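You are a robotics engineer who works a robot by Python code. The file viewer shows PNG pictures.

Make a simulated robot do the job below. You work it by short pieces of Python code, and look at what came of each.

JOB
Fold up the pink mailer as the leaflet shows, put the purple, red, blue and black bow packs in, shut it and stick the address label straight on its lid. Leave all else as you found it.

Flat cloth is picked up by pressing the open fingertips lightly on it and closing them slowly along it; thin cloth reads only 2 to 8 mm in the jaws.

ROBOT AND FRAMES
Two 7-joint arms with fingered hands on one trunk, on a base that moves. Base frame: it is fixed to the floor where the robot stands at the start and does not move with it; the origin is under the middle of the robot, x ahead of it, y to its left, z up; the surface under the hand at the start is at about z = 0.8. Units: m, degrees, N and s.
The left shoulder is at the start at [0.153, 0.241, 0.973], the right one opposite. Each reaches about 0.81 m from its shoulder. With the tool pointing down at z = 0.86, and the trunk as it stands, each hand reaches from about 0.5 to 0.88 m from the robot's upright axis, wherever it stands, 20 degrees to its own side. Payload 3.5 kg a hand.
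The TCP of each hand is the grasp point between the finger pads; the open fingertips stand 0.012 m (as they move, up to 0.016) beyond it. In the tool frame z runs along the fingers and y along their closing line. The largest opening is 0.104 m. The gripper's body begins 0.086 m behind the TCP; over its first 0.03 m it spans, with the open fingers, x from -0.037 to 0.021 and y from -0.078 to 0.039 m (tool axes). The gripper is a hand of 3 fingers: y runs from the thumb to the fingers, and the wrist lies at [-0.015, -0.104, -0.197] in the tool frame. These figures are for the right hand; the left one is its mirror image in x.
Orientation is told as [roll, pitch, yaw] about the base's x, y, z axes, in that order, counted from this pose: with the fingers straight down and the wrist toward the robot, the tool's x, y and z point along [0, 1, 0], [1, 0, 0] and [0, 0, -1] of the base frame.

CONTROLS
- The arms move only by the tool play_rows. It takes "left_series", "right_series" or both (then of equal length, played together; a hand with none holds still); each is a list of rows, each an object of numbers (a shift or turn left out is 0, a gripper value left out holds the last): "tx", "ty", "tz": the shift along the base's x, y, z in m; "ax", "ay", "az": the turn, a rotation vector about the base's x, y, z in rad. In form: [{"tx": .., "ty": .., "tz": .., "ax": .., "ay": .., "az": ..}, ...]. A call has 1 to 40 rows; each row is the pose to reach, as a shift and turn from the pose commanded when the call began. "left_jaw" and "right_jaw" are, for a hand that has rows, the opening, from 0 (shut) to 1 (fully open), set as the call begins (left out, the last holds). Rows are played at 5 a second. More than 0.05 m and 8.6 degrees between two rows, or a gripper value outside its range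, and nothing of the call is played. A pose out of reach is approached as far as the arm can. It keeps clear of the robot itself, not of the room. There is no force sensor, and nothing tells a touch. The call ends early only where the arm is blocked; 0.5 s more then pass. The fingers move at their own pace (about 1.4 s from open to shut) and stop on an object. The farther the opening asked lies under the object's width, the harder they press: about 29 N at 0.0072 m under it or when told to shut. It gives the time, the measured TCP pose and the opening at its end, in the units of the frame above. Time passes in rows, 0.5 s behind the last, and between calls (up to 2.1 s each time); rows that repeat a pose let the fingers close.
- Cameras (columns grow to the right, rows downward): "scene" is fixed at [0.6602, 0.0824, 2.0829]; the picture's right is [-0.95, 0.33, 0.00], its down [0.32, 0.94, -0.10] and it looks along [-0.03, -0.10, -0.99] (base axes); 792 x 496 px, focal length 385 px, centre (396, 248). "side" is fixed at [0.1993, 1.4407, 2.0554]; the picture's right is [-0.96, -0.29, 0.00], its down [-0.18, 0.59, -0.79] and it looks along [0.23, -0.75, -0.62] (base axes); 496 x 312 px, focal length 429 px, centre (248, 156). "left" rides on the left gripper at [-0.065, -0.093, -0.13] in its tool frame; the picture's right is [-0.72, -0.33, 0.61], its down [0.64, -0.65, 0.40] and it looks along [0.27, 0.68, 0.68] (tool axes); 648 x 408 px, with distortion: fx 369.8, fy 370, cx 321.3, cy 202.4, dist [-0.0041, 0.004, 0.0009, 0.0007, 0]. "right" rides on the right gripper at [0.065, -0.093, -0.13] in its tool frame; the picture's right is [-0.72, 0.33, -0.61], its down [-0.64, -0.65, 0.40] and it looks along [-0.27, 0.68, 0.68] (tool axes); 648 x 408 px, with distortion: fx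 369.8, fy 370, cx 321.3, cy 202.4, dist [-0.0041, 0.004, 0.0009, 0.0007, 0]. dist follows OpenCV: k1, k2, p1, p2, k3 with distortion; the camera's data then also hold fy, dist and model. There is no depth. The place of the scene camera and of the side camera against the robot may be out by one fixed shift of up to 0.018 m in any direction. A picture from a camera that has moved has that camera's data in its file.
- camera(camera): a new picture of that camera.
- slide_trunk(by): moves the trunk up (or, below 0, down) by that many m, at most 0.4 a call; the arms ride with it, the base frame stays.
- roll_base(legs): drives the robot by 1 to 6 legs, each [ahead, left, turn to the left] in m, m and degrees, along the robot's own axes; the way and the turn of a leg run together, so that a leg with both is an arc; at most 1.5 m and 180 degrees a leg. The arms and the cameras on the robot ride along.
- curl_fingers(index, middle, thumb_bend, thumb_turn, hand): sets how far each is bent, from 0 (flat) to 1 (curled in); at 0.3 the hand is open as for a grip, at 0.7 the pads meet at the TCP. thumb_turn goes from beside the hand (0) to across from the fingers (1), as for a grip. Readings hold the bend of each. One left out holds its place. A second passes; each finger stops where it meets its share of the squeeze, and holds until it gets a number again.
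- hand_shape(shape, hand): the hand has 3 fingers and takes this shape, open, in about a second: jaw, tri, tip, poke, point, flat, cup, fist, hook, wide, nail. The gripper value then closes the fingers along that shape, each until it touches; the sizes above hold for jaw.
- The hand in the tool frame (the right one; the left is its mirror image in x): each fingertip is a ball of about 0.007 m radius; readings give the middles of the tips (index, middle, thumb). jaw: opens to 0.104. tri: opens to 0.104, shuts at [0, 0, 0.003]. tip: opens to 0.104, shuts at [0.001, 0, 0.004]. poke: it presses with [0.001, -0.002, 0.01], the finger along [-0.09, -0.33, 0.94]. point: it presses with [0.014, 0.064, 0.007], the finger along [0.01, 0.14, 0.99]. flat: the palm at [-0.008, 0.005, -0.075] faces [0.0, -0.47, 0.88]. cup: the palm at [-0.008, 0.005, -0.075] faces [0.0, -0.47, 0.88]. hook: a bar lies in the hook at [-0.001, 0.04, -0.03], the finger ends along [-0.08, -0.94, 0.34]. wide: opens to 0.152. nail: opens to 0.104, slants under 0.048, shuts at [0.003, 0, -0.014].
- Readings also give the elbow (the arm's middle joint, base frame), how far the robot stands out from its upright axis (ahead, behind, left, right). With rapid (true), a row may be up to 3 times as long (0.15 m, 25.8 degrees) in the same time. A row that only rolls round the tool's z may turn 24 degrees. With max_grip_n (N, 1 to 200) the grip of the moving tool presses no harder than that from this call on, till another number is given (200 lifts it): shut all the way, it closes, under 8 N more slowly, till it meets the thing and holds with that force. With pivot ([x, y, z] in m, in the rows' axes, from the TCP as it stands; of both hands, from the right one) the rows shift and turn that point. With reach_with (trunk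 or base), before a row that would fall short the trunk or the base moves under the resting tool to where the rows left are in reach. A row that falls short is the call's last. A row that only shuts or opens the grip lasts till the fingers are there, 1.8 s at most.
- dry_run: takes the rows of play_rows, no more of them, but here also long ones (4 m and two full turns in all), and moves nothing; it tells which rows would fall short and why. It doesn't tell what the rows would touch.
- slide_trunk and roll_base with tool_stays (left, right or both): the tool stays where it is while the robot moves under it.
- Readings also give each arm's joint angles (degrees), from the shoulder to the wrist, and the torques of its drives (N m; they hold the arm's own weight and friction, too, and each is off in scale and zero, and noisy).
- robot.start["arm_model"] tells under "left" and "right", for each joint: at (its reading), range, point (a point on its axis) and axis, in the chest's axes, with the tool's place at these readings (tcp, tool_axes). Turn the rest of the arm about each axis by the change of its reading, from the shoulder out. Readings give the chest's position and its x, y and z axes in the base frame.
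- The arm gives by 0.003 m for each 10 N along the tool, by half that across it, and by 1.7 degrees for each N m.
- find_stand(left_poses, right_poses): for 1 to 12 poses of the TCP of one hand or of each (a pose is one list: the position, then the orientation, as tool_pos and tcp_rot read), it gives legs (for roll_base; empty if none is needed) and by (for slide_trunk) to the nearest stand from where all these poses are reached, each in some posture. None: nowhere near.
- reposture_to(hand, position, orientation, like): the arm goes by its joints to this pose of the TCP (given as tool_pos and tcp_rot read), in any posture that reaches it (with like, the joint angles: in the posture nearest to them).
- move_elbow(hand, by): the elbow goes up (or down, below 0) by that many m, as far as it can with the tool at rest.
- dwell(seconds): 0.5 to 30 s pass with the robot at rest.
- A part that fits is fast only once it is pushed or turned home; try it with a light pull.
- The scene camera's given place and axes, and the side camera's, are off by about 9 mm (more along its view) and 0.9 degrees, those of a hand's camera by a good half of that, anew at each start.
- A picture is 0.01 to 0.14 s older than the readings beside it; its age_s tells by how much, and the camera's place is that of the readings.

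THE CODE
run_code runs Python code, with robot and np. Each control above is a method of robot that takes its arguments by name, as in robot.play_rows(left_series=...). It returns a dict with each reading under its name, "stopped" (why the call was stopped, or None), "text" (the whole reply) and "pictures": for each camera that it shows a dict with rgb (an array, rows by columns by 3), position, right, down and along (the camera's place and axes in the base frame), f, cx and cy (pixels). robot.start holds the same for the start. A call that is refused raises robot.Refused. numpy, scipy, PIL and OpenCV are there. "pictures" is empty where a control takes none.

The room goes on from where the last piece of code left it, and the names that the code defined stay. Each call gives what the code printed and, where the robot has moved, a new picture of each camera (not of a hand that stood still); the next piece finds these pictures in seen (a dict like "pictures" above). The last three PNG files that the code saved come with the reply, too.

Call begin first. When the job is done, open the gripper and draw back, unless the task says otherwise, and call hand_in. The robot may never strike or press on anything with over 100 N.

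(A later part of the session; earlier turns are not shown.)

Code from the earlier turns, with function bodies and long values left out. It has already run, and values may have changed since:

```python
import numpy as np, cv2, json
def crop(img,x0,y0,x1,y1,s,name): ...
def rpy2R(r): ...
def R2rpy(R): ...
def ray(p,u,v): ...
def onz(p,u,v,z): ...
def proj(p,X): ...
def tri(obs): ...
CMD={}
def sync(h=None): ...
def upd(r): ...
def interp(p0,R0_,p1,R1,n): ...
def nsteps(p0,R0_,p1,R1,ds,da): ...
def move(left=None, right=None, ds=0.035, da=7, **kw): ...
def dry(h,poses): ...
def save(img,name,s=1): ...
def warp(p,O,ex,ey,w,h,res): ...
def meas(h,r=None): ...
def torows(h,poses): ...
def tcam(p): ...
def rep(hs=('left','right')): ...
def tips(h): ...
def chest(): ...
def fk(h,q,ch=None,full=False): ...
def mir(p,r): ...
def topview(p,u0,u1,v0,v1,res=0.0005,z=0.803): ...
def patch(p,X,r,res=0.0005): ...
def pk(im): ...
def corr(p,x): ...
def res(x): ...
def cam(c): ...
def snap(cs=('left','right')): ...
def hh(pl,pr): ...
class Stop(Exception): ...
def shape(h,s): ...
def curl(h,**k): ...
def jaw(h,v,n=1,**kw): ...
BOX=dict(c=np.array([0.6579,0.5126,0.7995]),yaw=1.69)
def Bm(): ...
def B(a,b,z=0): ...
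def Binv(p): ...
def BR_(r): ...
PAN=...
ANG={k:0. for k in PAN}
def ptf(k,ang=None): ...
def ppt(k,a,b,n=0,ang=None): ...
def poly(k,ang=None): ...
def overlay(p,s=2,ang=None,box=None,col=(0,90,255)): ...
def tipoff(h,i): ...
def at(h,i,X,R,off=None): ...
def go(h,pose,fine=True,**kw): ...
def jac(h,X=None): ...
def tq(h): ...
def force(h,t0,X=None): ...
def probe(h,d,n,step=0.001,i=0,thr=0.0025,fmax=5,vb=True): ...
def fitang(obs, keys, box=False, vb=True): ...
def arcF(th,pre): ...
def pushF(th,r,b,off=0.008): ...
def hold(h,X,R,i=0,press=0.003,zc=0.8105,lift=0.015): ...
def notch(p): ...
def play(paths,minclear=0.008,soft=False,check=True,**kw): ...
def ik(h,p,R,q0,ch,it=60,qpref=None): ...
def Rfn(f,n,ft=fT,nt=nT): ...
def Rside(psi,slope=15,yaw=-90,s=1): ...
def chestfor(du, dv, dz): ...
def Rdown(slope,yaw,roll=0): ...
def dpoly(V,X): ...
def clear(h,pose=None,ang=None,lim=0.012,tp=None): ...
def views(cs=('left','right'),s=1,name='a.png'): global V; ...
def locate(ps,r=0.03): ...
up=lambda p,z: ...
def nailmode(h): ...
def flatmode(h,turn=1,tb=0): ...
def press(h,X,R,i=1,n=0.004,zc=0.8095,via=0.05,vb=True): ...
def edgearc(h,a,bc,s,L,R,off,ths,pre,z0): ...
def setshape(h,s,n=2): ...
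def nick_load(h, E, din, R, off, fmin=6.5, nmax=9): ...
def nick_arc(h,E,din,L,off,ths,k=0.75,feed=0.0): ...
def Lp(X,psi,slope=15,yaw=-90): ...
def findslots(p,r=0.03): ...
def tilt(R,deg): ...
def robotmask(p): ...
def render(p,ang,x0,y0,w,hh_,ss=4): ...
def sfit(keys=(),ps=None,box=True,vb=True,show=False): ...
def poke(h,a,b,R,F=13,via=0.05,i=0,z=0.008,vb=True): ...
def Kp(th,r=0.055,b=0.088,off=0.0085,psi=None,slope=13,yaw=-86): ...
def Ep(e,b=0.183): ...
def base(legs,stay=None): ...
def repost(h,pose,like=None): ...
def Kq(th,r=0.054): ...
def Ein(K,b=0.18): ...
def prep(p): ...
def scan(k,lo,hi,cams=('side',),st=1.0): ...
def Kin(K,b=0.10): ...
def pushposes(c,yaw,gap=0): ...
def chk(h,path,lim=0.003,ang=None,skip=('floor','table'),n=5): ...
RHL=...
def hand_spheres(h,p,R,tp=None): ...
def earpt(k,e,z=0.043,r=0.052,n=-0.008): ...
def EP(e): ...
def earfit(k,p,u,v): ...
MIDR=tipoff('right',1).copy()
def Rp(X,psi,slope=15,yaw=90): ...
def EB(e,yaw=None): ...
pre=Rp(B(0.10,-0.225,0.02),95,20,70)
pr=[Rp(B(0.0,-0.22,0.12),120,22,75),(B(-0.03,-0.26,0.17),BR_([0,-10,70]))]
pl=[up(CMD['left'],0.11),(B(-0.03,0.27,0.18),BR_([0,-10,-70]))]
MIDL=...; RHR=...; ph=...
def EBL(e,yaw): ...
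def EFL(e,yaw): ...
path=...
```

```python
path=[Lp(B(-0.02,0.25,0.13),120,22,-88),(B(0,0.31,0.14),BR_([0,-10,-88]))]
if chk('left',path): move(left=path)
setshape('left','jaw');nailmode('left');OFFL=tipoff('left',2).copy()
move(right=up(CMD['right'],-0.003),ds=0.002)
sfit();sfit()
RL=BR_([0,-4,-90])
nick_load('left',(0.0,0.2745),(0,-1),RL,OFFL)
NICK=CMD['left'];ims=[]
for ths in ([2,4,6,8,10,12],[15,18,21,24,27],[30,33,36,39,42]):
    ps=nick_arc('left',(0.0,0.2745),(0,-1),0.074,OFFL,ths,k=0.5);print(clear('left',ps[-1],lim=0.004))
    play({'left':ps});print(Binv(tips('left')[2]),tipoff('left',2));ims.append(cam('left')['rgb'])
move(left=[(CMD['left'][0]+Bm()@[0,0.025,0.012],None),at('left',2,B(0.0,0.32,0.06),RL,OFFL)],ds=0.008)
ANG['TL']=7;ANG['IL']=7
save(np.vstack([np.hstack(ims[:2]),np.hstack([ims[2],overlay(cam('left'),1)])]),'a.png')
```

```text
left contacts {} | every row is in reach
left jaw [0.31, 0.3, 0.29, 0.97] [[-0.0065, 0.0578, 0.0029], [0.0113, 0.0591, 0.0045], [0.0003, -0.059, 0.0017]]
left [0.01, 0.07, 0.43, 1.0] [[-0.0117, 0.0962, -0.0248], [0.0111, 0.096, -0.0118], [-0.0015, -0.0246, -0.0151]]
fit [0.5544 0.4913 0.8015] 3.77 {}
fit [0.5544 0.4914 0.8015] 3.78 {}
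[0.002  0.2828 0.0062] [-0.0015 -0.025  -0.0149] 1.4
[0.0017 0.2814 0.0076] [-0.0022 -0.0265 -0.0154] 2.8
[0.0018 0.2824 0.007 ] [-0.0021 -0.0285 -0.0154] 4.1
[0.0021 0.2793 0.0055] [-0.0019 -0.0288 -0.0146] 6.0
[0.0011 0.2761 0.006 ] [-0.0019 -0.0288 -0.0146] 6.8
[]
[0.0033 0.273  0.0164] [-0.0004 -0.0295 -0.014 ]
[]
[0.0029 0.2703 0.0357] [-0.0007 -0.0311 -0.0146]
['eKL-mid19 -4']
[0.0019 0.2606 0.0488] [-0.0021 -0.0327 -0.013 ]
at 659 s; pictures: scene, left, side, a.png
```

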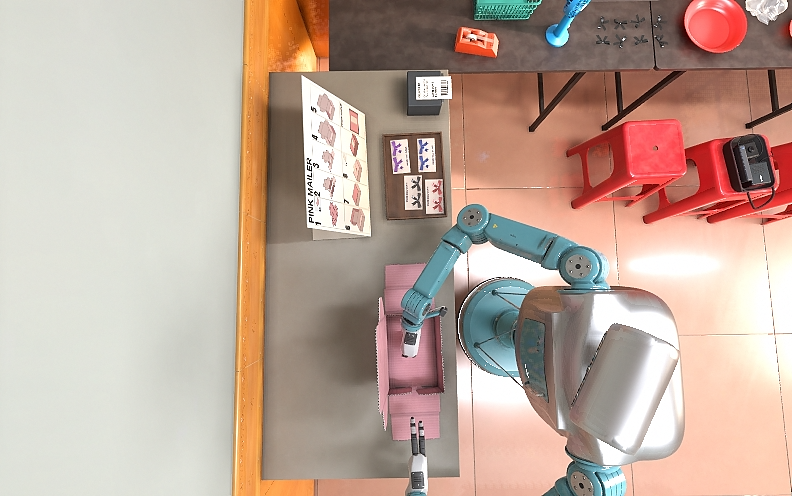

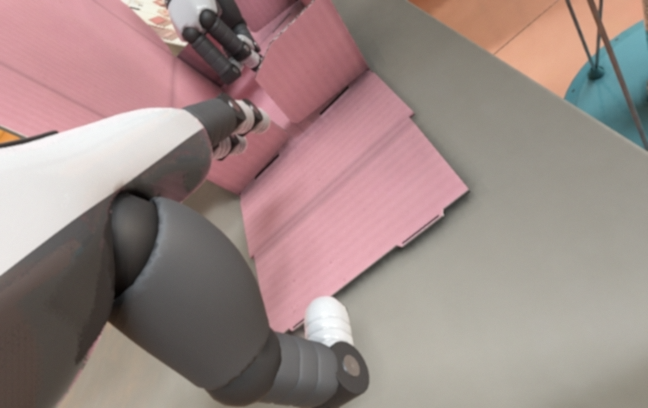

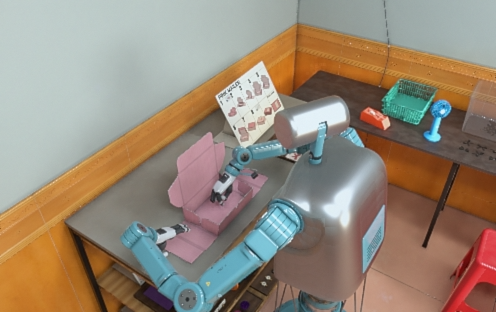

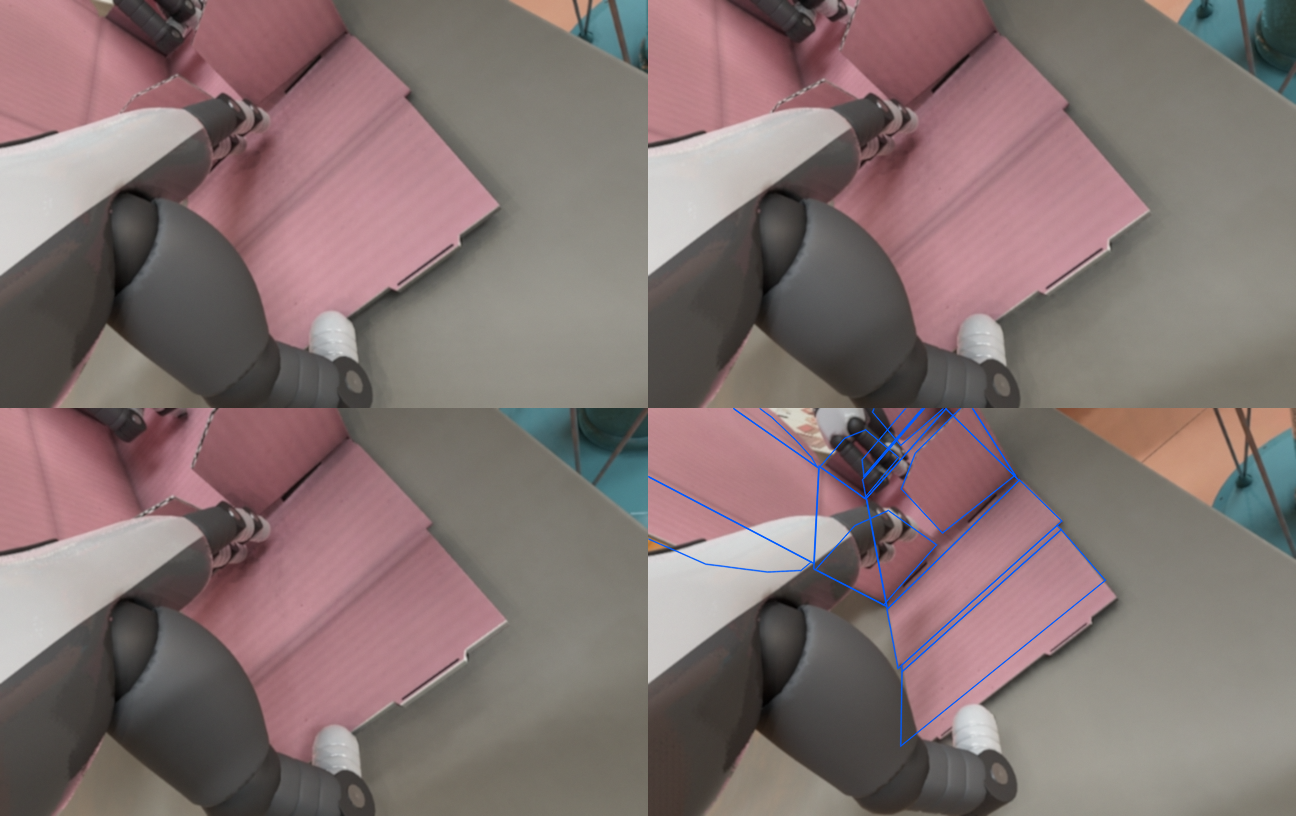

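```python
import inspect
print(ANG,BOX)
rep()
views()
```

```text
{'floor': 0.0, 'F': np.float64(83.82763448815257), 'K': 87.0, 'lid': 0, 'tuck': 0, 'eFL': 92, 'eKL': 92, 'SL': 0.0, 'TL': 7, 'IL': 7, 'wL': 2, 'eFR': np.float64(84.93856745275927), 'eKR': 95, 'SR': 0.0, 'TR': 0.0, 'IR': 0.0, 'wR': 0.0} {'c': array([0.5544, 0.4914, 0.8015]), 'yaw': np.float64(3.7757087476662288)}
left pos [0.5376 0.7838 0.8473] rpy [  0.3  -4.1 -86.4] gap 0.1057 err [ 0.0011 -0.0015 -0.0009] aerr [-0.1 -0.3 -0.2] 
   q [39.8, 49.7, -20.2, 91.1, 93.7, -89.8, -68.1] elb [0.2723 0.9434 0.9827] bend [0.01, 0.0, 0.4, 1.0]
right pos [0.5607 0.4733 0.8111] rpy [  0.1 -10.9  78.9] gap 0.0 err [-0.0007 -0.0004  0.0077] aerr [-0.1  0.1 -0.2] 
   q [61.0, 30.6, -67.1, 95.3, 78.1, -49.1, -28.5] elb [0.3773 0.1098 0.9833] bend [0.76, 0.93, 1.0, 1.0]
at 659 s; pictures: a.png
```

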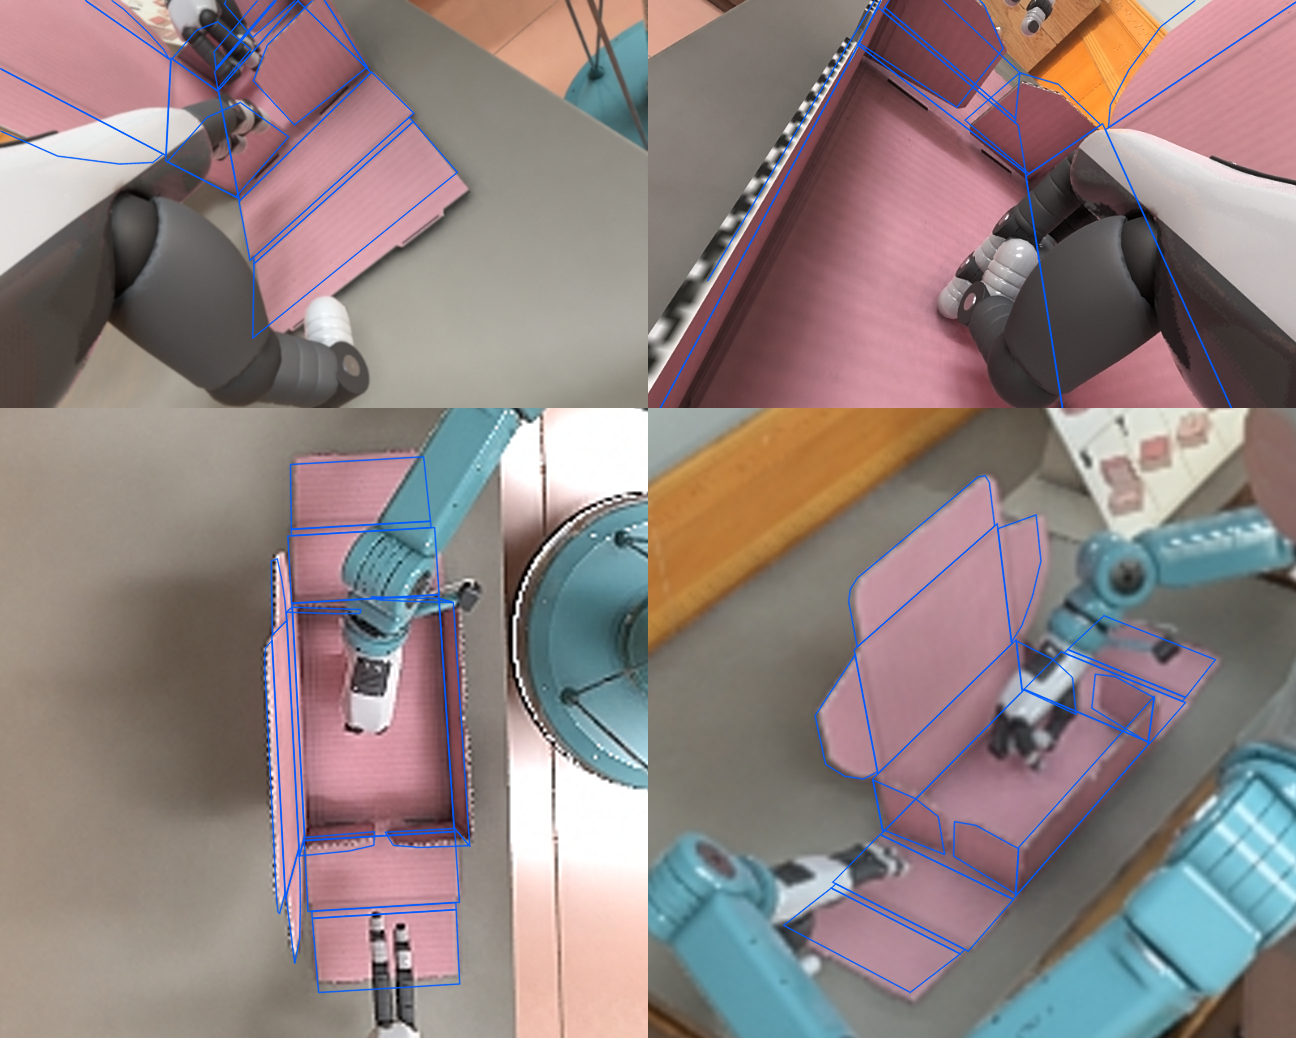

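```python
print(PAN)
print(OFFL,RL,MIDL,MIDR)
save(V['left']['rgb'],'b.png',2)
```

```text
{'floor': (None, None, None, [(-0.0795, -0.1245), (-0.0795, 0.1245), (0.0795, 0.1245), (0.0795, -0.1245)]), 'F': ('floor', (-0.0795, 0), (0, 1), [(-0.0795, -0.1205), (-0.152, -0.1205), (-0.152, 0.1205), (-0.0795, 0.1205)]), 'K': ('floor', (0.0795, 0), (0, -1), [(0.0795, -0.1205), (0.1515, -0.1205), (0.1515, 0.1205), (0.0795, 0.1205)]), 'lid': ('K', (0.1515, 0), (0, -1), [(0.1515, -0.1125), (0.306, -0.1125), (0.306, 0.1125), (0.1515, 0.1125)]), 'tuck': ('lid', (0.306, 0), (0, -1), [(0.306, -0.108), (0.358, -0.108), (0.369, -0.103), (0.374, -0.092), (0.374, 0.092), (0.369, 0.103), (0.358, 0.108), (0.306, 0.108)]), 'eFL': ('F', (0, 0.1205), (1, 0), [(-0.083, 0.1205), (-0.083, 0.195), (-0.134, 0.195), (-0.147, 0.17), (-0.15, 0.1205)]), 'eKL': ('K', (0, 0.1205), (1, 0), [(0.083, 0.1205), (0.083, 0.195), (0.134, 0.195), (0.147, 0.17), (0.15, 0.1205)]), 'SL': ('floor', (0, 0.1245), (1, 0), [(-0.08, 0.1245), (-0.08, 0.197), (0.08, 0.197), (0.08, 0.1245)]), 'TL': ('SL', (0, 0.197), (1, 0), [(-0.076, 0.197), (-0.076, 0.204), (0.076, 0.204), (0.076, 0.197)]), 'IL': ('TL', (0, 0.204), (1, 0), [(-0.076, 0.204), (-0.073, 0.2745), (0.073, 0.2745), (0.076, 0.204)]), 'wL': ('lid', (0, 0.1125), (1, 0), [(0.154, 0.1125), (0.162, 0.133), (0.185, 0.156), (0.218, 0.177), (0.277, 0.177), (0.3, 0.1125)]), 'eFR': ('F', (0, -0.1205), (-1, 0), [(-0.083, -0.1205), (-0.083, -0.195), (-0.134, -0.195), (-0.147, -0.17), (-0.15, -0.1205)]), 'eKR': ('K', (0, -0.1205), (-1, 0), [(0.083, -0.1205), (0.083, -0.195), (0.134, -0.195), (0.147, -0.17), (0.15, -0.1205)]), 'SR': ('floor', (0, -0.1245), (-1, 0), [(-0.08, -0.1245), (-0.08, -0.197), (0.08, -0.197), (0.08, -0.1245)]), 'TR': ('SR', (0, -0.197), (-1, 0), [(-0.076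, -0.197), (-0.076, -0.204), (0.076, -0.204), (0.076, -0.197)]), 'IR': ('TR', (0, -0.204), (-1, 0), [(-0.076, -0.204), (-0.073, -0.2745), (0.073, -0.2745), (0.076, -0.204)]), 'wR': ('lid', (0, -0.1125), (-1, 0), [(0.154, -0.1125), (0.162, -0.133), (0.185, -0.156), (0.218, -0.177), (0.277, -0.177), (0.3, -0.1125)])}
[-0.0015 -0.0246 -0.0151] [[ 0.9978  0.0657  0.0046]
 [ 0.0659 -0.9954 -0.0696]
 [ 0.      0.0698 -0.9976]] [ 0.0112  0.1057 -0.0192] [-0.0116  0.1059 -0.0195]
at 659 s; pictures: b.png
```

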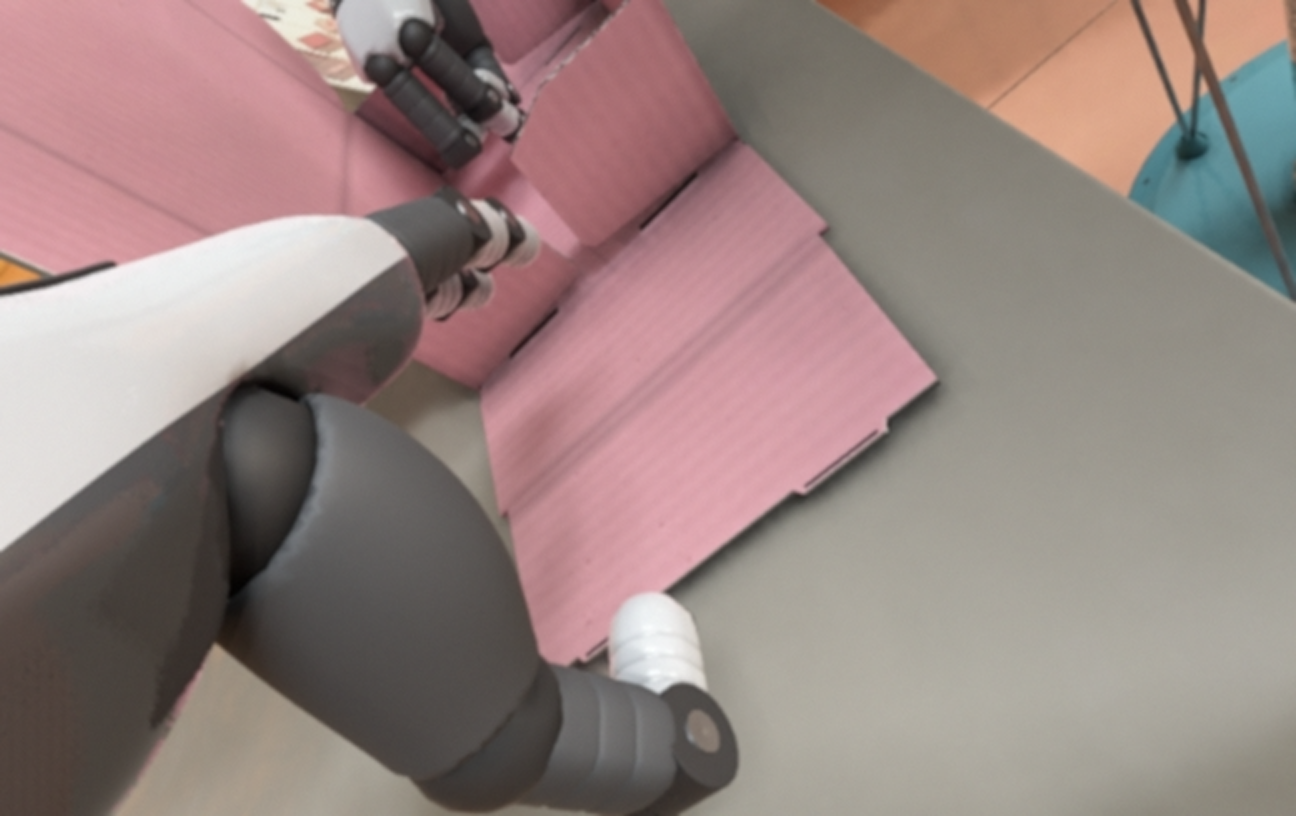

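```python
p=V['left']
obs=[(p,'IL',-0.073,0.2745,469,189),(p,'SL',-0.08,0.197,413,114.5),(p,'SL',-0.08,0.1245,369,70.5),(p,'SL',0.08,0.197,251.5,258),(p,'SL',0.08,0.1245,240.5,192.5)]
b0=dict(BOX);a0=dict(ANG)
ANG['TL']=0
fitang(obs,['IL'],box=True)
print(Binv(ppt('IL',0,0.2745)))
for (u,v) in [(469,189),(413,114.5),(369,70.5),(251.5,258),(240.5,192.5),(443,215),(401.5,246.5)]:
    print(Binv(onz(p,u,v,0.8025)))
BOX.update(b0)
sfit(['IL'])
print(Binv(ppt('IL',0,0.2745)))
```

```text
{'IL': np.float64(2.4)} {'c': array([0.5506, 0.4888, 0.8015]), 'yaw': np.float64(2.6893699258377897)} res [-0.8  0.6  0.1 -2.7  3.2 -0.9 -2.4 -1.9 -1.3  4.7]
[-0.      0.2744  0.003 ]
[-0.0735  0.2729  0.001 ]
[-0.0788  0.2002  0.001 ]
[-0.0777  0.1238  0.001 ]
[0.077  0.2018 0.001 ]
[0.0765 0.1219 0.001 ]
[-0.0555  0.276   0.001 ]
[-0.0284  0.2761  0.001 ]
fit [0.5524 0.4843 0.8015] 3.35 {'IL': np.float64(7.4)}
[0.     0.2739 0.0091]
at 659 s; pictures: none, as the robot has not moved
```

```python
BOX['c']=np.array([0.552,0.4875,0.8015]);BOX['yaw']=3.1;ANG['TL']=2;ANG['IL']=2
RL=BR_([0,-4,-90])
NICK=at('left',2,B(0,0.2745+0.004,0.0035),RL,OFFL)
for k in (0.5,0.6,0.75):
  for th in (42,50,55,60,65,70):
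    ps=nick_arc('left',(0,0.2745),(0,-1),0.074,OFFL,[th],k,0)
    print(k,th,Binv(ps[0][0]+ps[0][1]@OFFL),Binv(ps[0][0]+ps[0][1]@MIDL),clear('left',ps[0],dict(ANG,TL=th/2,IL=th/2),0.01),round(hh(ps[0],CMD['right']),3))
```

```text
0.5 42 [-0.      0.2561  0.0548] [0.0127 0.1303 0.0206] ['eKL-mid19 3', 'IL-thb25 -3'] 0.105
0.5 50 [0.    0.248 0.062] [0.0127 0.1248 0.0191] ['eFL-idx13 6', 'eKL-mid19 -2', 'IL-thb25 -3'] 0.1
0.5 55 [-0.      0.2424  0.0659] [0.0127 0.1212 0.0177] ['floor-mid19 10', 'eFL-idx13 2', 'eKL-mid19 -6', 'IL-thb25 -3'] 0.097
0.5 60 [0.     0.2365 0.0693] [0.0127 0.1176 0.0159] ['floor-mid19 8', 'eFL-idx13 -2', 'eKL-mid19 -6', 'SL-mid19 10', 'IL-thb25 -3'] 0.094
0.5 65 [0.     0.2303 0.0722] [0.0127 0.1138 0.0136] ['floor-mid19 6', 'eFL-idx13 -7', 'eKL-mid18 -6', 'IL-thb25 -3', 'table-mid19 9'] 0.09
0.5 70 [0.     0.2239 0.0745] [0.0127 0.1101 0.0109] ['floor-mid19 3', 'eFL-idx12 -6', 'eKL-mid18 -7', 'IL-thb25 -3', 'table-mid19 6'] 0.087
0.6 42 [-0.      0.2561  0.0548] [0.0127 0.1332 0.0115] ['floor-mid19 6', 'eKL-mid19 6', 'SL-mid19 4', 'IL-thb25 -3', 'table-mid19 7'] 0.11
0.6 50 [0.    0.248 0.062] [0.0127 0.129  0.0086] ['floor-mid19 1', 'eFL-idx13 9', 'eKL-mid19 2', 'SL-mid19 1', 'IL-thb25 -3', 'table-mid19 4'] 0.106
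0.6 55 [-0.      0.2424  0.0659] [0.0127 0.1264 0.0063] ['floor-mid19 -2', 'eFL-idx13 6', 'eKL-mid19 -1', 'SL-mid19 -2', 'IL-thb25 -3', 'table-mid19 1'] 0.104
0.6 60 [0.     0.2365 0.0693] [0.0127 0.1238 0.0037] ['floor-mid19 -4', 'eFL-idx13 3', 'eKL-mid19 -2', 'SL-mid19 -4', 'IL-thb25 -3', 'table-mid19 -1'] 0.102
0.6 65 [0.     0.2303 0.0722] [0.0127 0.1212 0.0008] ['floor-mid19 -7', 'eFL-idx13 -0', 'eKL-mid19 -1', 'SL-mid19 -4', 'IL-thb25 -3', 'table-mid19 -4'] 0.101
0.6 70 [0.     0.2239 0.0745] [ 0.0127  0.1187 -0.0025] ['floor-mid19 -5', 'eFL-idx13 -2', 'eKL-mid18 -4', 'SL-mid19 -1', 'IL-thb25 -3', 'table-mid19 -8'] 0.099
0.75 42 [-0.      0.2561  0.0548] [ 0.0127  0.1387 -0.0017] ['floor-mid19 5', 'SL-mid19 -6', 'IL-thb25 -3', 'table-mid19 -7'] 0.118
0.75 50 [0.    0.248 0.062] [ 0.0127  0.137  -0.0065] ['floor-mid19 5', 'SL-idx13 -5', 'IL-thb25 -3', 'table-mid19 -11'] 0.118
0.75 55 [-0.      0.2424  0.0659] [ 0.0127  0.1362 -0.0097] ['floor-mid19 6', 'SL-idx13 -7', 'IL-thb25 -3', 'table-mid19 -15'] 0.118
0.75 60 [0.     0.2365 0.0693] [ 0.0127  0.1354 -0.0131] ['floor-mid18 6', 'SL-idx13 -5', 'IL-thb25 -3', 'table-mid19 -18'] 0.117
0.75 65 [0.     0.2303 0.0722] [ 0.0127  0.1349 -0.0167] ['floor-mid18 4', 'SL-mid18 -8', 'IL-thb25 -3', 'table-mid19 -22'] 0.11
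0.75 70 [0.     0.2239 0.0745] [ 0.0127  0.1345 -0.0204] ['floor-mid18 3', 'eKL-mid17 10', 'SL-mid18 -6', 'IL-thb25 -3', 'table-mid19 -26'] 0.103
at 659 s; pictures: none, as the robot has not moved
```

```python
move(right=up(CMD['right'],-0.002),ds=0.002)
shape('left','nail');r=shape('left','nail');r=jaw('left',0.3);r=jaw('left',0.3)
print(r['left_fingertips'],r['left_bend'])
OFFL=tipoff('left',2);RL=BR_([0,-8,-90])
NICK=at('left',2,B(0,0.2745+0.004,0.0035),RL,OFFL)
ps=nick_arc('left',(0,0.2745),(0,-1),0.074,OFFL,[0,15,30,45,60,72],0.8,0)
print(chk('left',[up(ps[0],0.03)]+ps))
for th,q in zip([0,15,30,45,60,72],ps): print(th,clear('left',q,dict(ANG,TL=th/2,IL=th/2),0.01),round(hh(q,CMD['right']),3))
```

```text
[[-0.0022, 0.023, -0.0138], [0.0092, -0.0038, -0.0466], [-0.0017, -0.0228, -0.0153]] [0.7, 0.93, 0.5, 1.0]
left contacts {(1, 'IL-thb'): -4.0, (2, 'IL-thb'): -4.0} | every row is in reach
True
0 ['IL-thb25 -3', 'table-thb25 -2'] 0.202
15 ['IL-thb25 -3'] 0.187
30 ['IL-thb25 -3'] 0.166
45 ['IL-thb25 -3'] 0.143
60 ['IL-thb25 -3'] 0.12
72 ['eKL-palm6 9', 'IL-thb25 -3'] 0.101
at 664 s; pictures: scene, left, side
```

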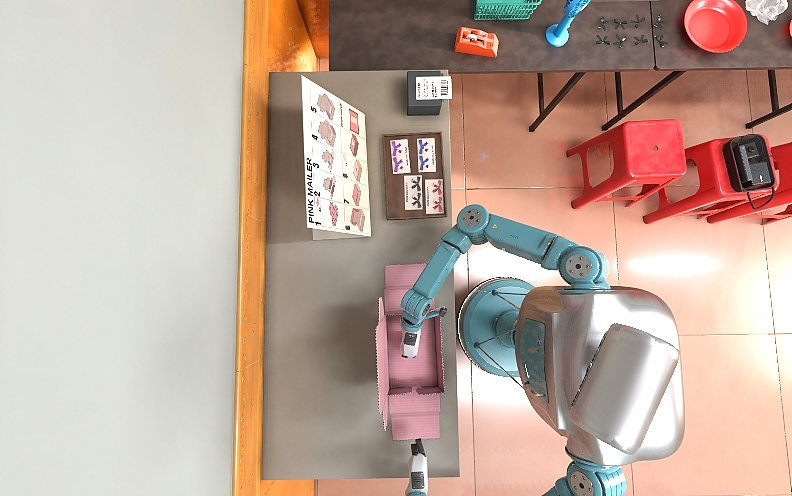

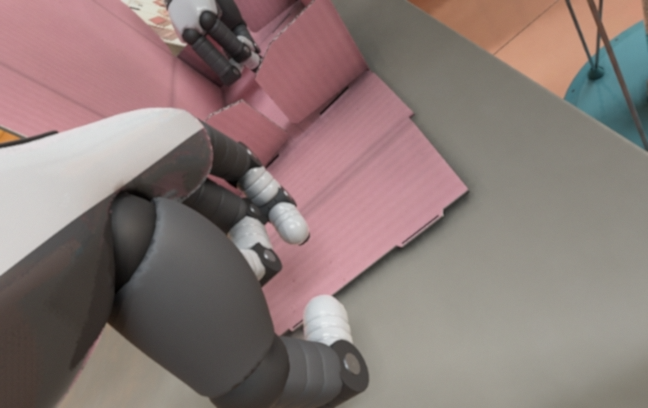

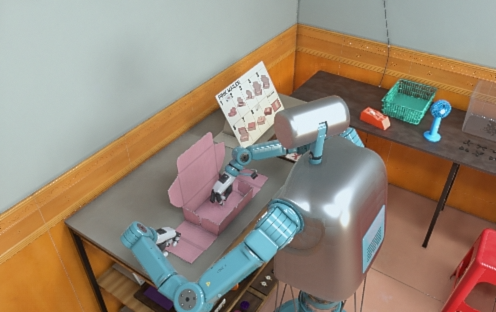

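```python
nick_load('left',(0,0.2745),(0,-1),RL,OFFL,fmin=6.0,nmax=7)
NICK=CMD['left']
views()
```

```text
[0.0024 0.2831 0.0064] [-0.0003 -0.0241 -0.0153] -0.5
[0.002  0.2805 0.0059] [-0.0003 -0.0241 -0.0153] 1.1
[-0.      0.2805  0.0072] [-0.0027 -0.0255 -0.0152] 4.0
[0.001  0.2795 0.0053] [-0.0024 -0.0262 -0.0143] 8.7
at 670 s; pictures: scene, left, side, a.png
```

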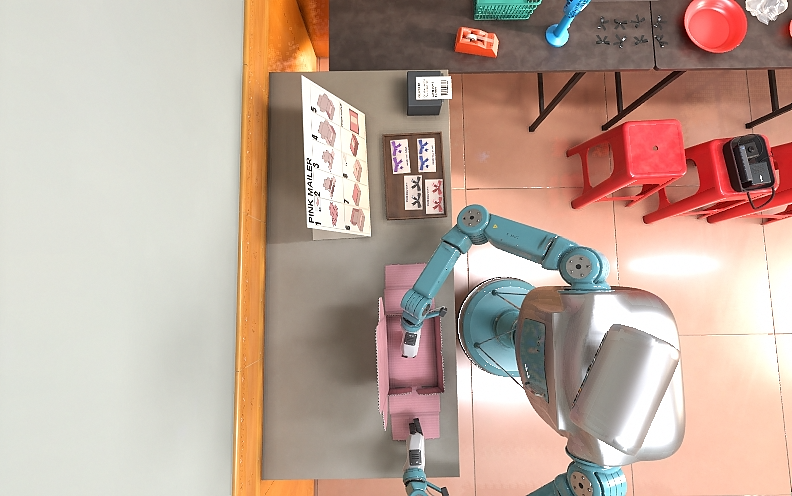

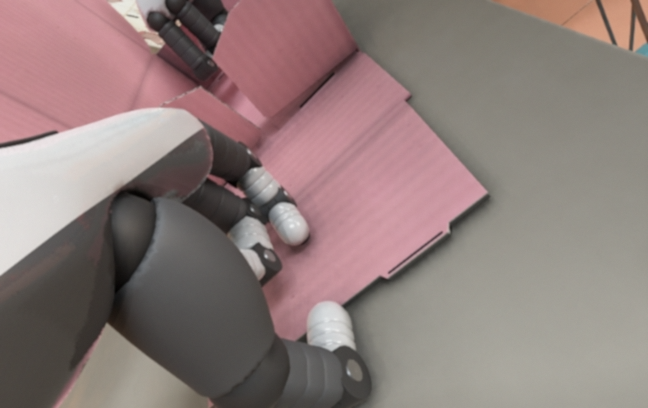

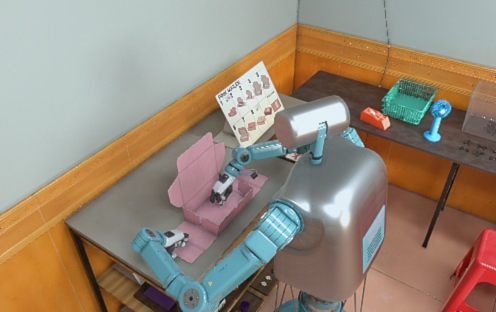

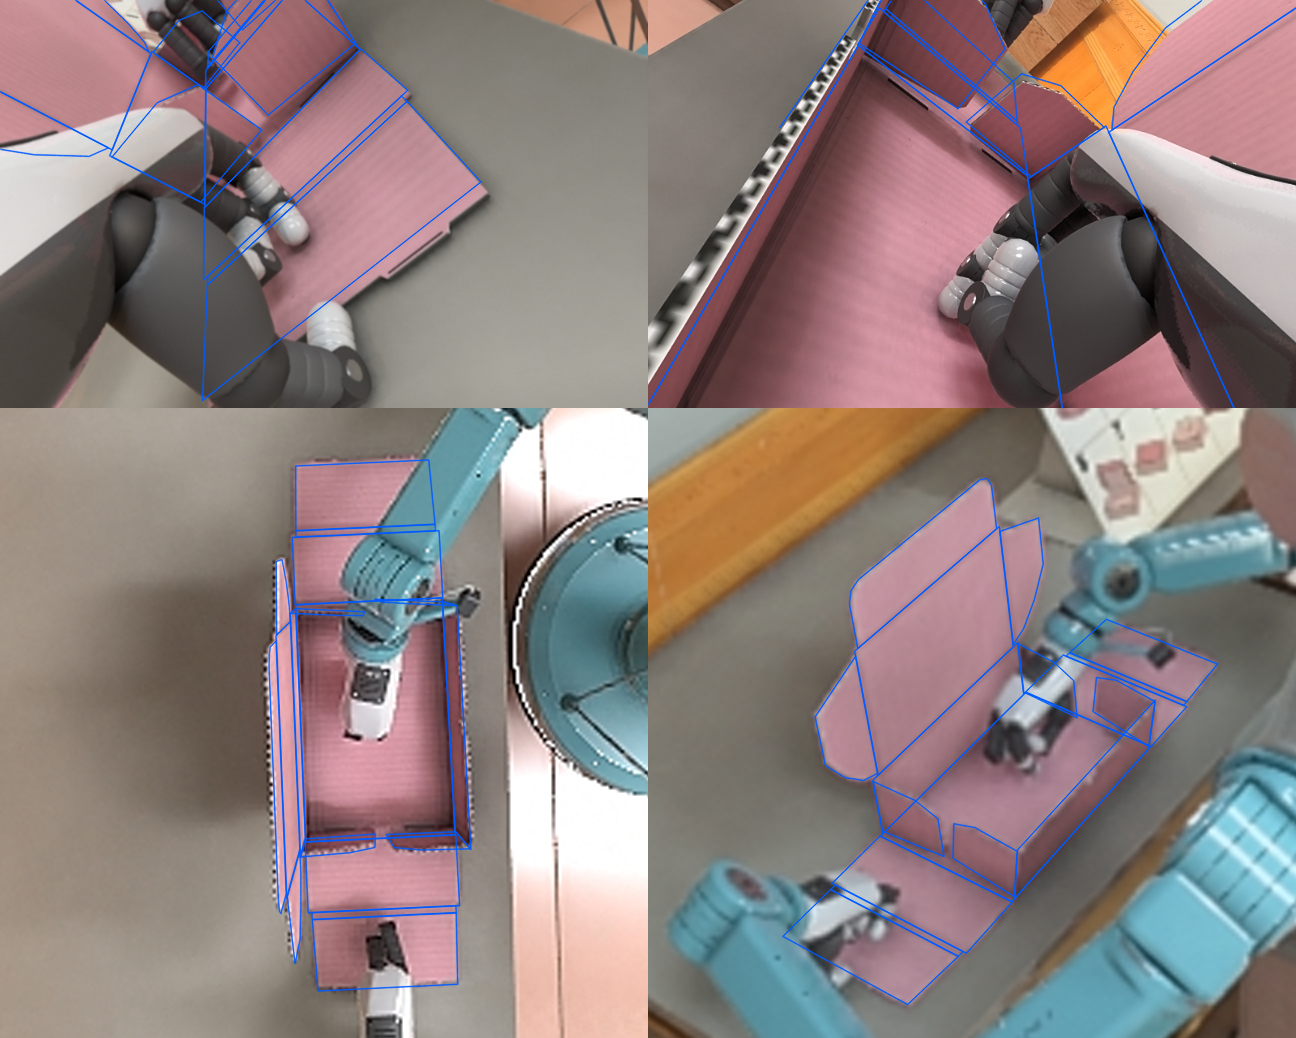

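```python
q0L=tq('left')
ps=nick_arc('left',(0,0.2745),(0,-1),0.074,OFFL,np.arange(3,31,3),0.8,0)
play({'left':ps})
print(Binv(tips('left')[2]),tipoff('left',2))
ANG['TL']=ANG['IL']=15
views()
```

```text
[0.     0.2662 0.0415] [-0.0024 -0.0244 -0.0153]
at 673 s; pictures: scene, left, side, a.png
```

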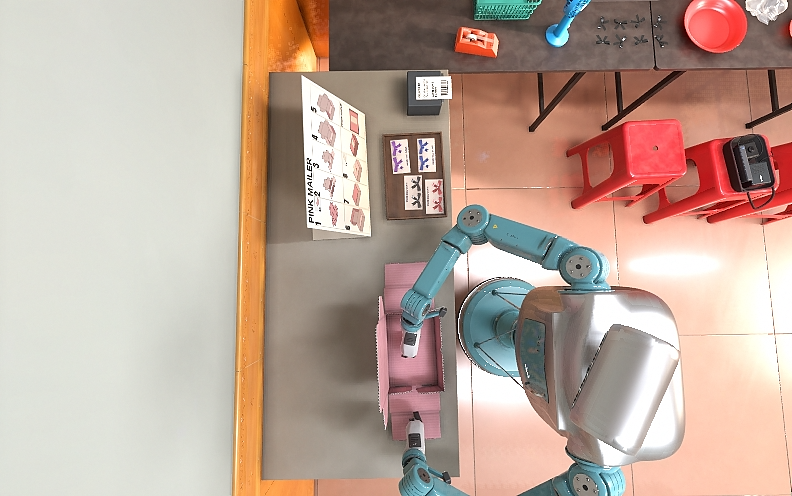

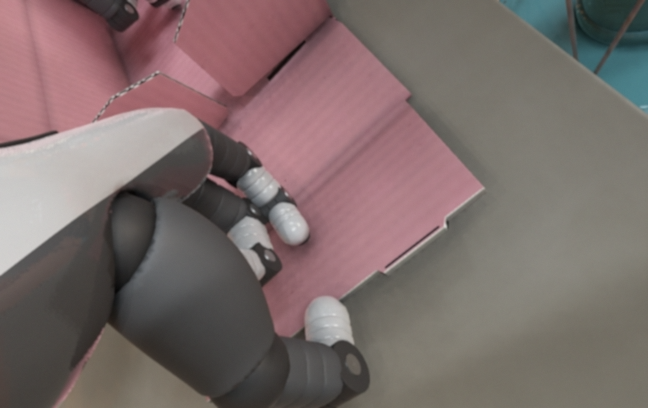

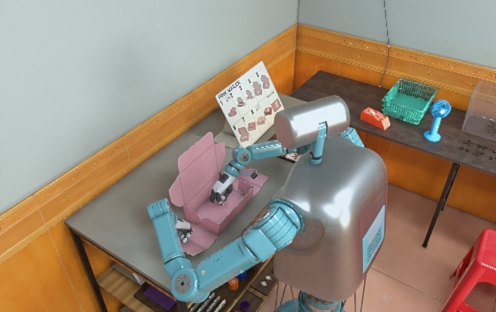

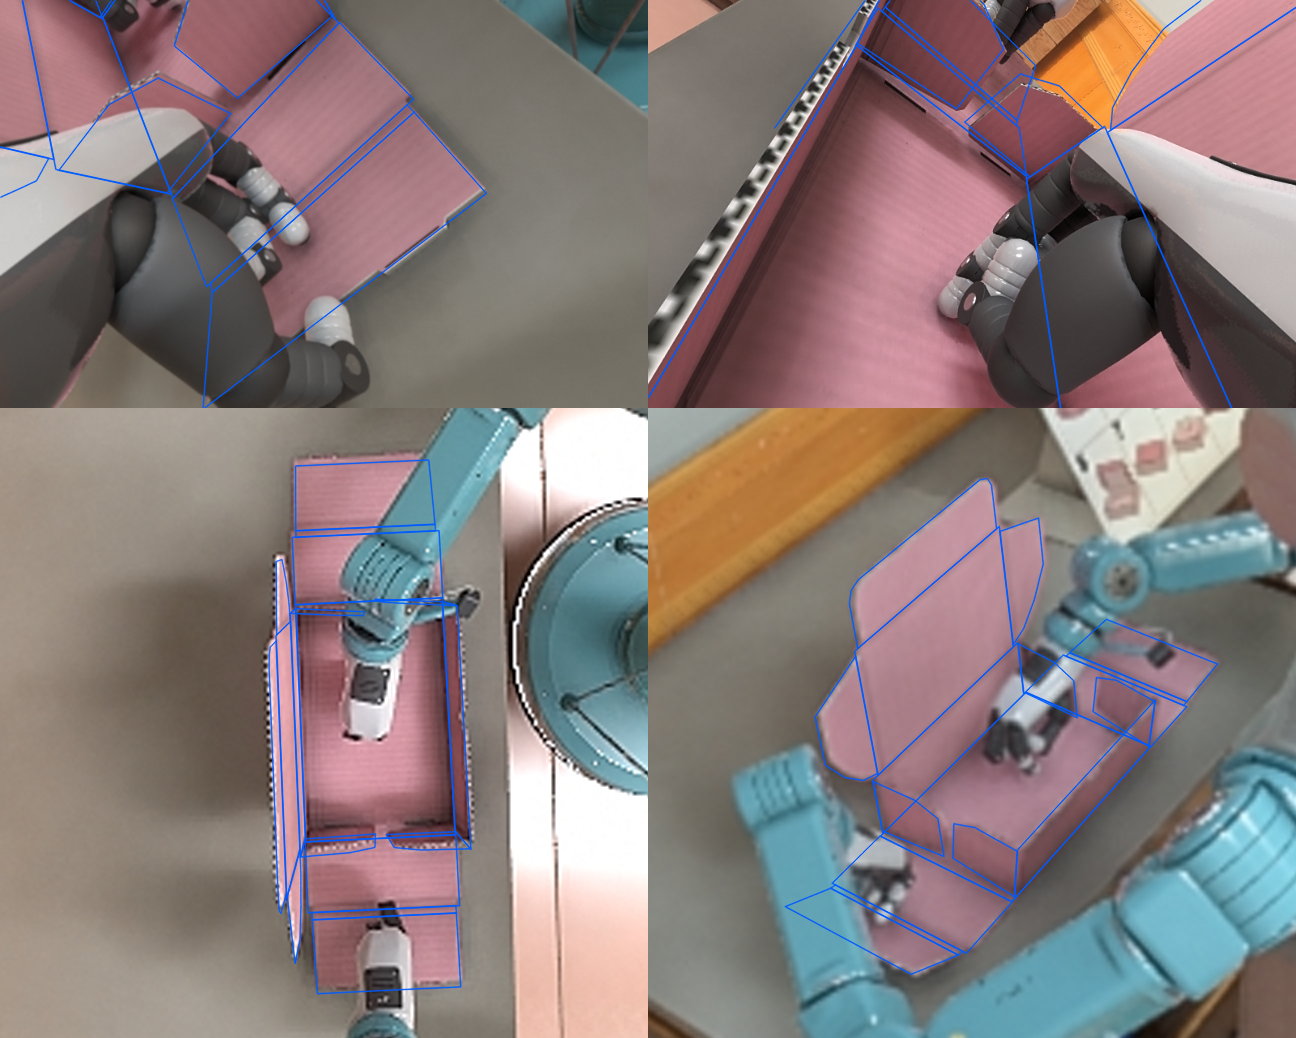

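```python
ps=nick_arc('left',(0,0.2745),(0,-1),0.074,OFFL,np.arange(33,76,3),0.8,0)
play({'left':ps})
print(Binv(tips('left')[2]),tipoff('left',2))
ANG['TL']=ANG['IL']=37
views()
```

```text
[0.0011 0.2179 0.0771] [-0.0014 -0.025  -0.0154]
at 677 s; pictures: scene, left, side, a.png
```

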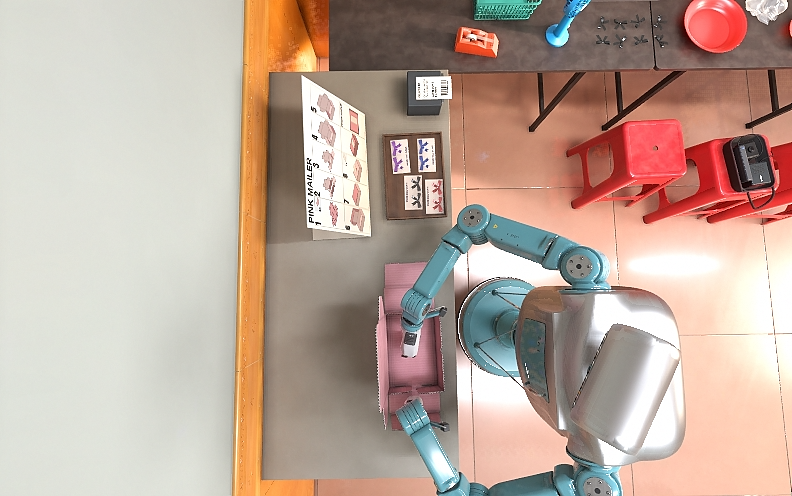

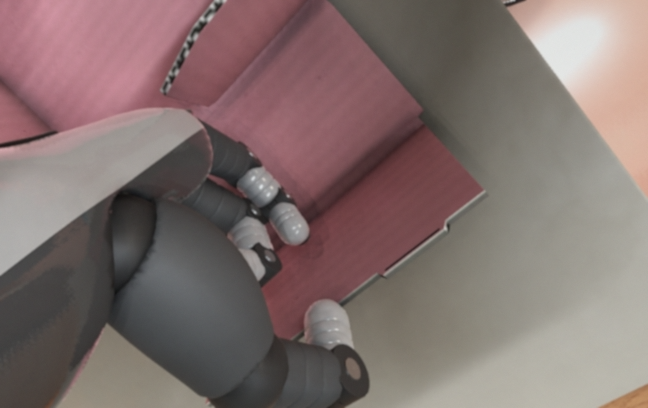

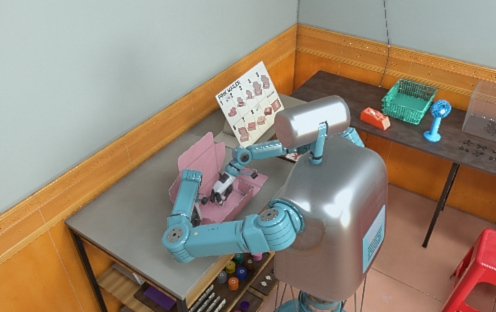

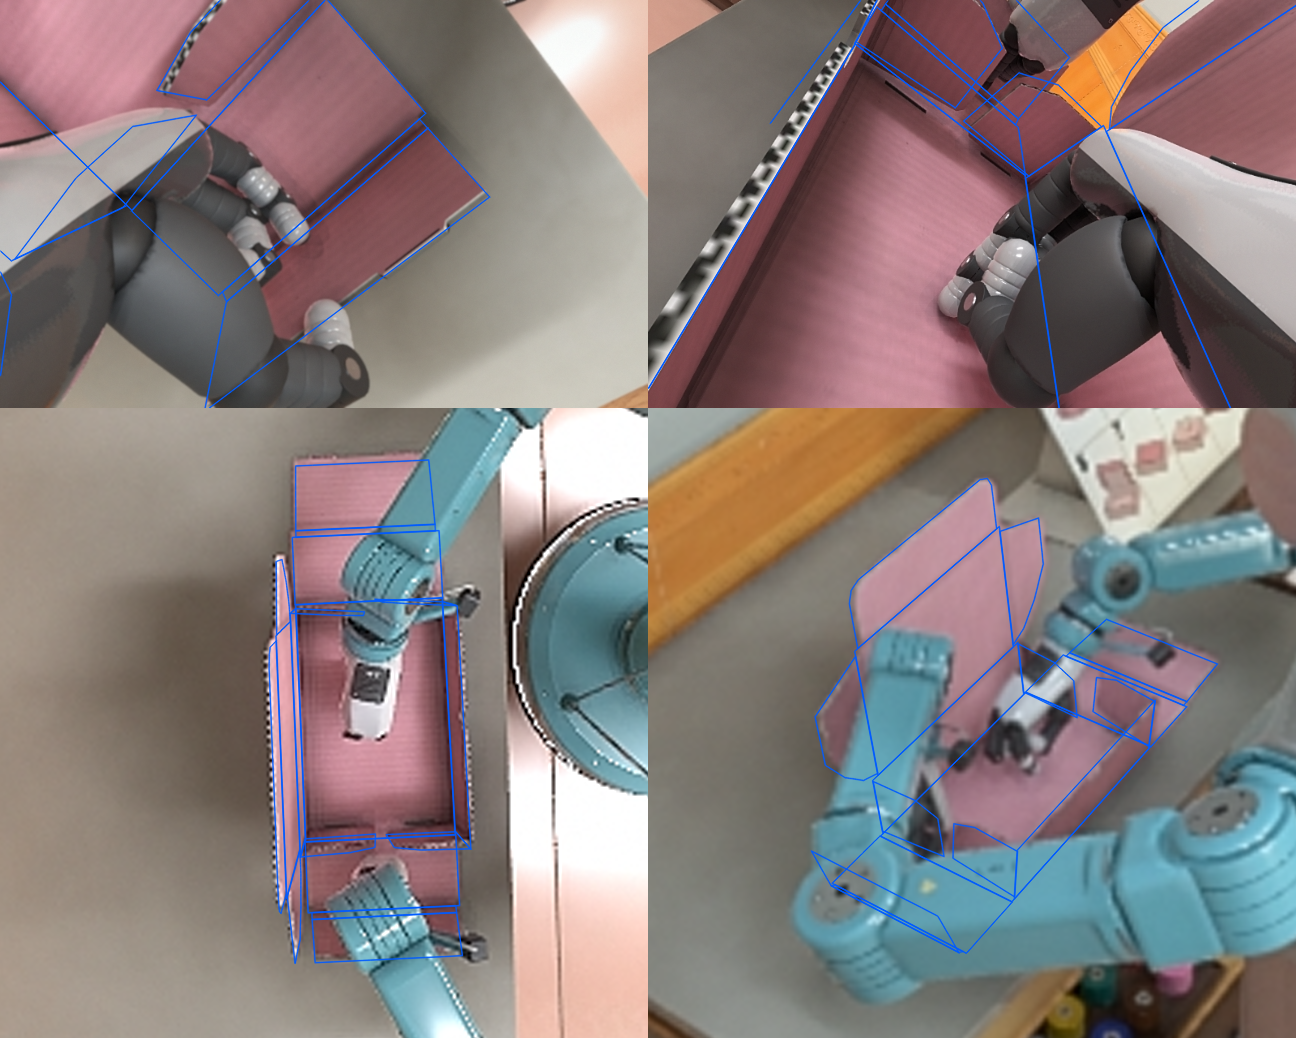

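```python
ps=nick_arc('left',(0,0.2745),(0,-1),0.074,OFFL,np.arange(70,49,-5),0.8,0)
play({'left':ps})
d=Bm()@np.array([0,np.cos(np.radians(50)),np.sin(np.radians(50))])
move(left=(CMD['left'][0]+d*0.02,None),ds=0.005)
go('left',[up(CMD['left'],0.03),at('left',2,B(0,0.32,0.09),BR_([0,0,-90]))])
ANG['TL']=ANG['IL']=15
sfit(['IL'])
views()
```

```text
fit [0.5524 0.4808 0.8015] 3.69 {'IL': np.float64(20.0)}
at 681 s; pictures: scene, left, side, a.png
```

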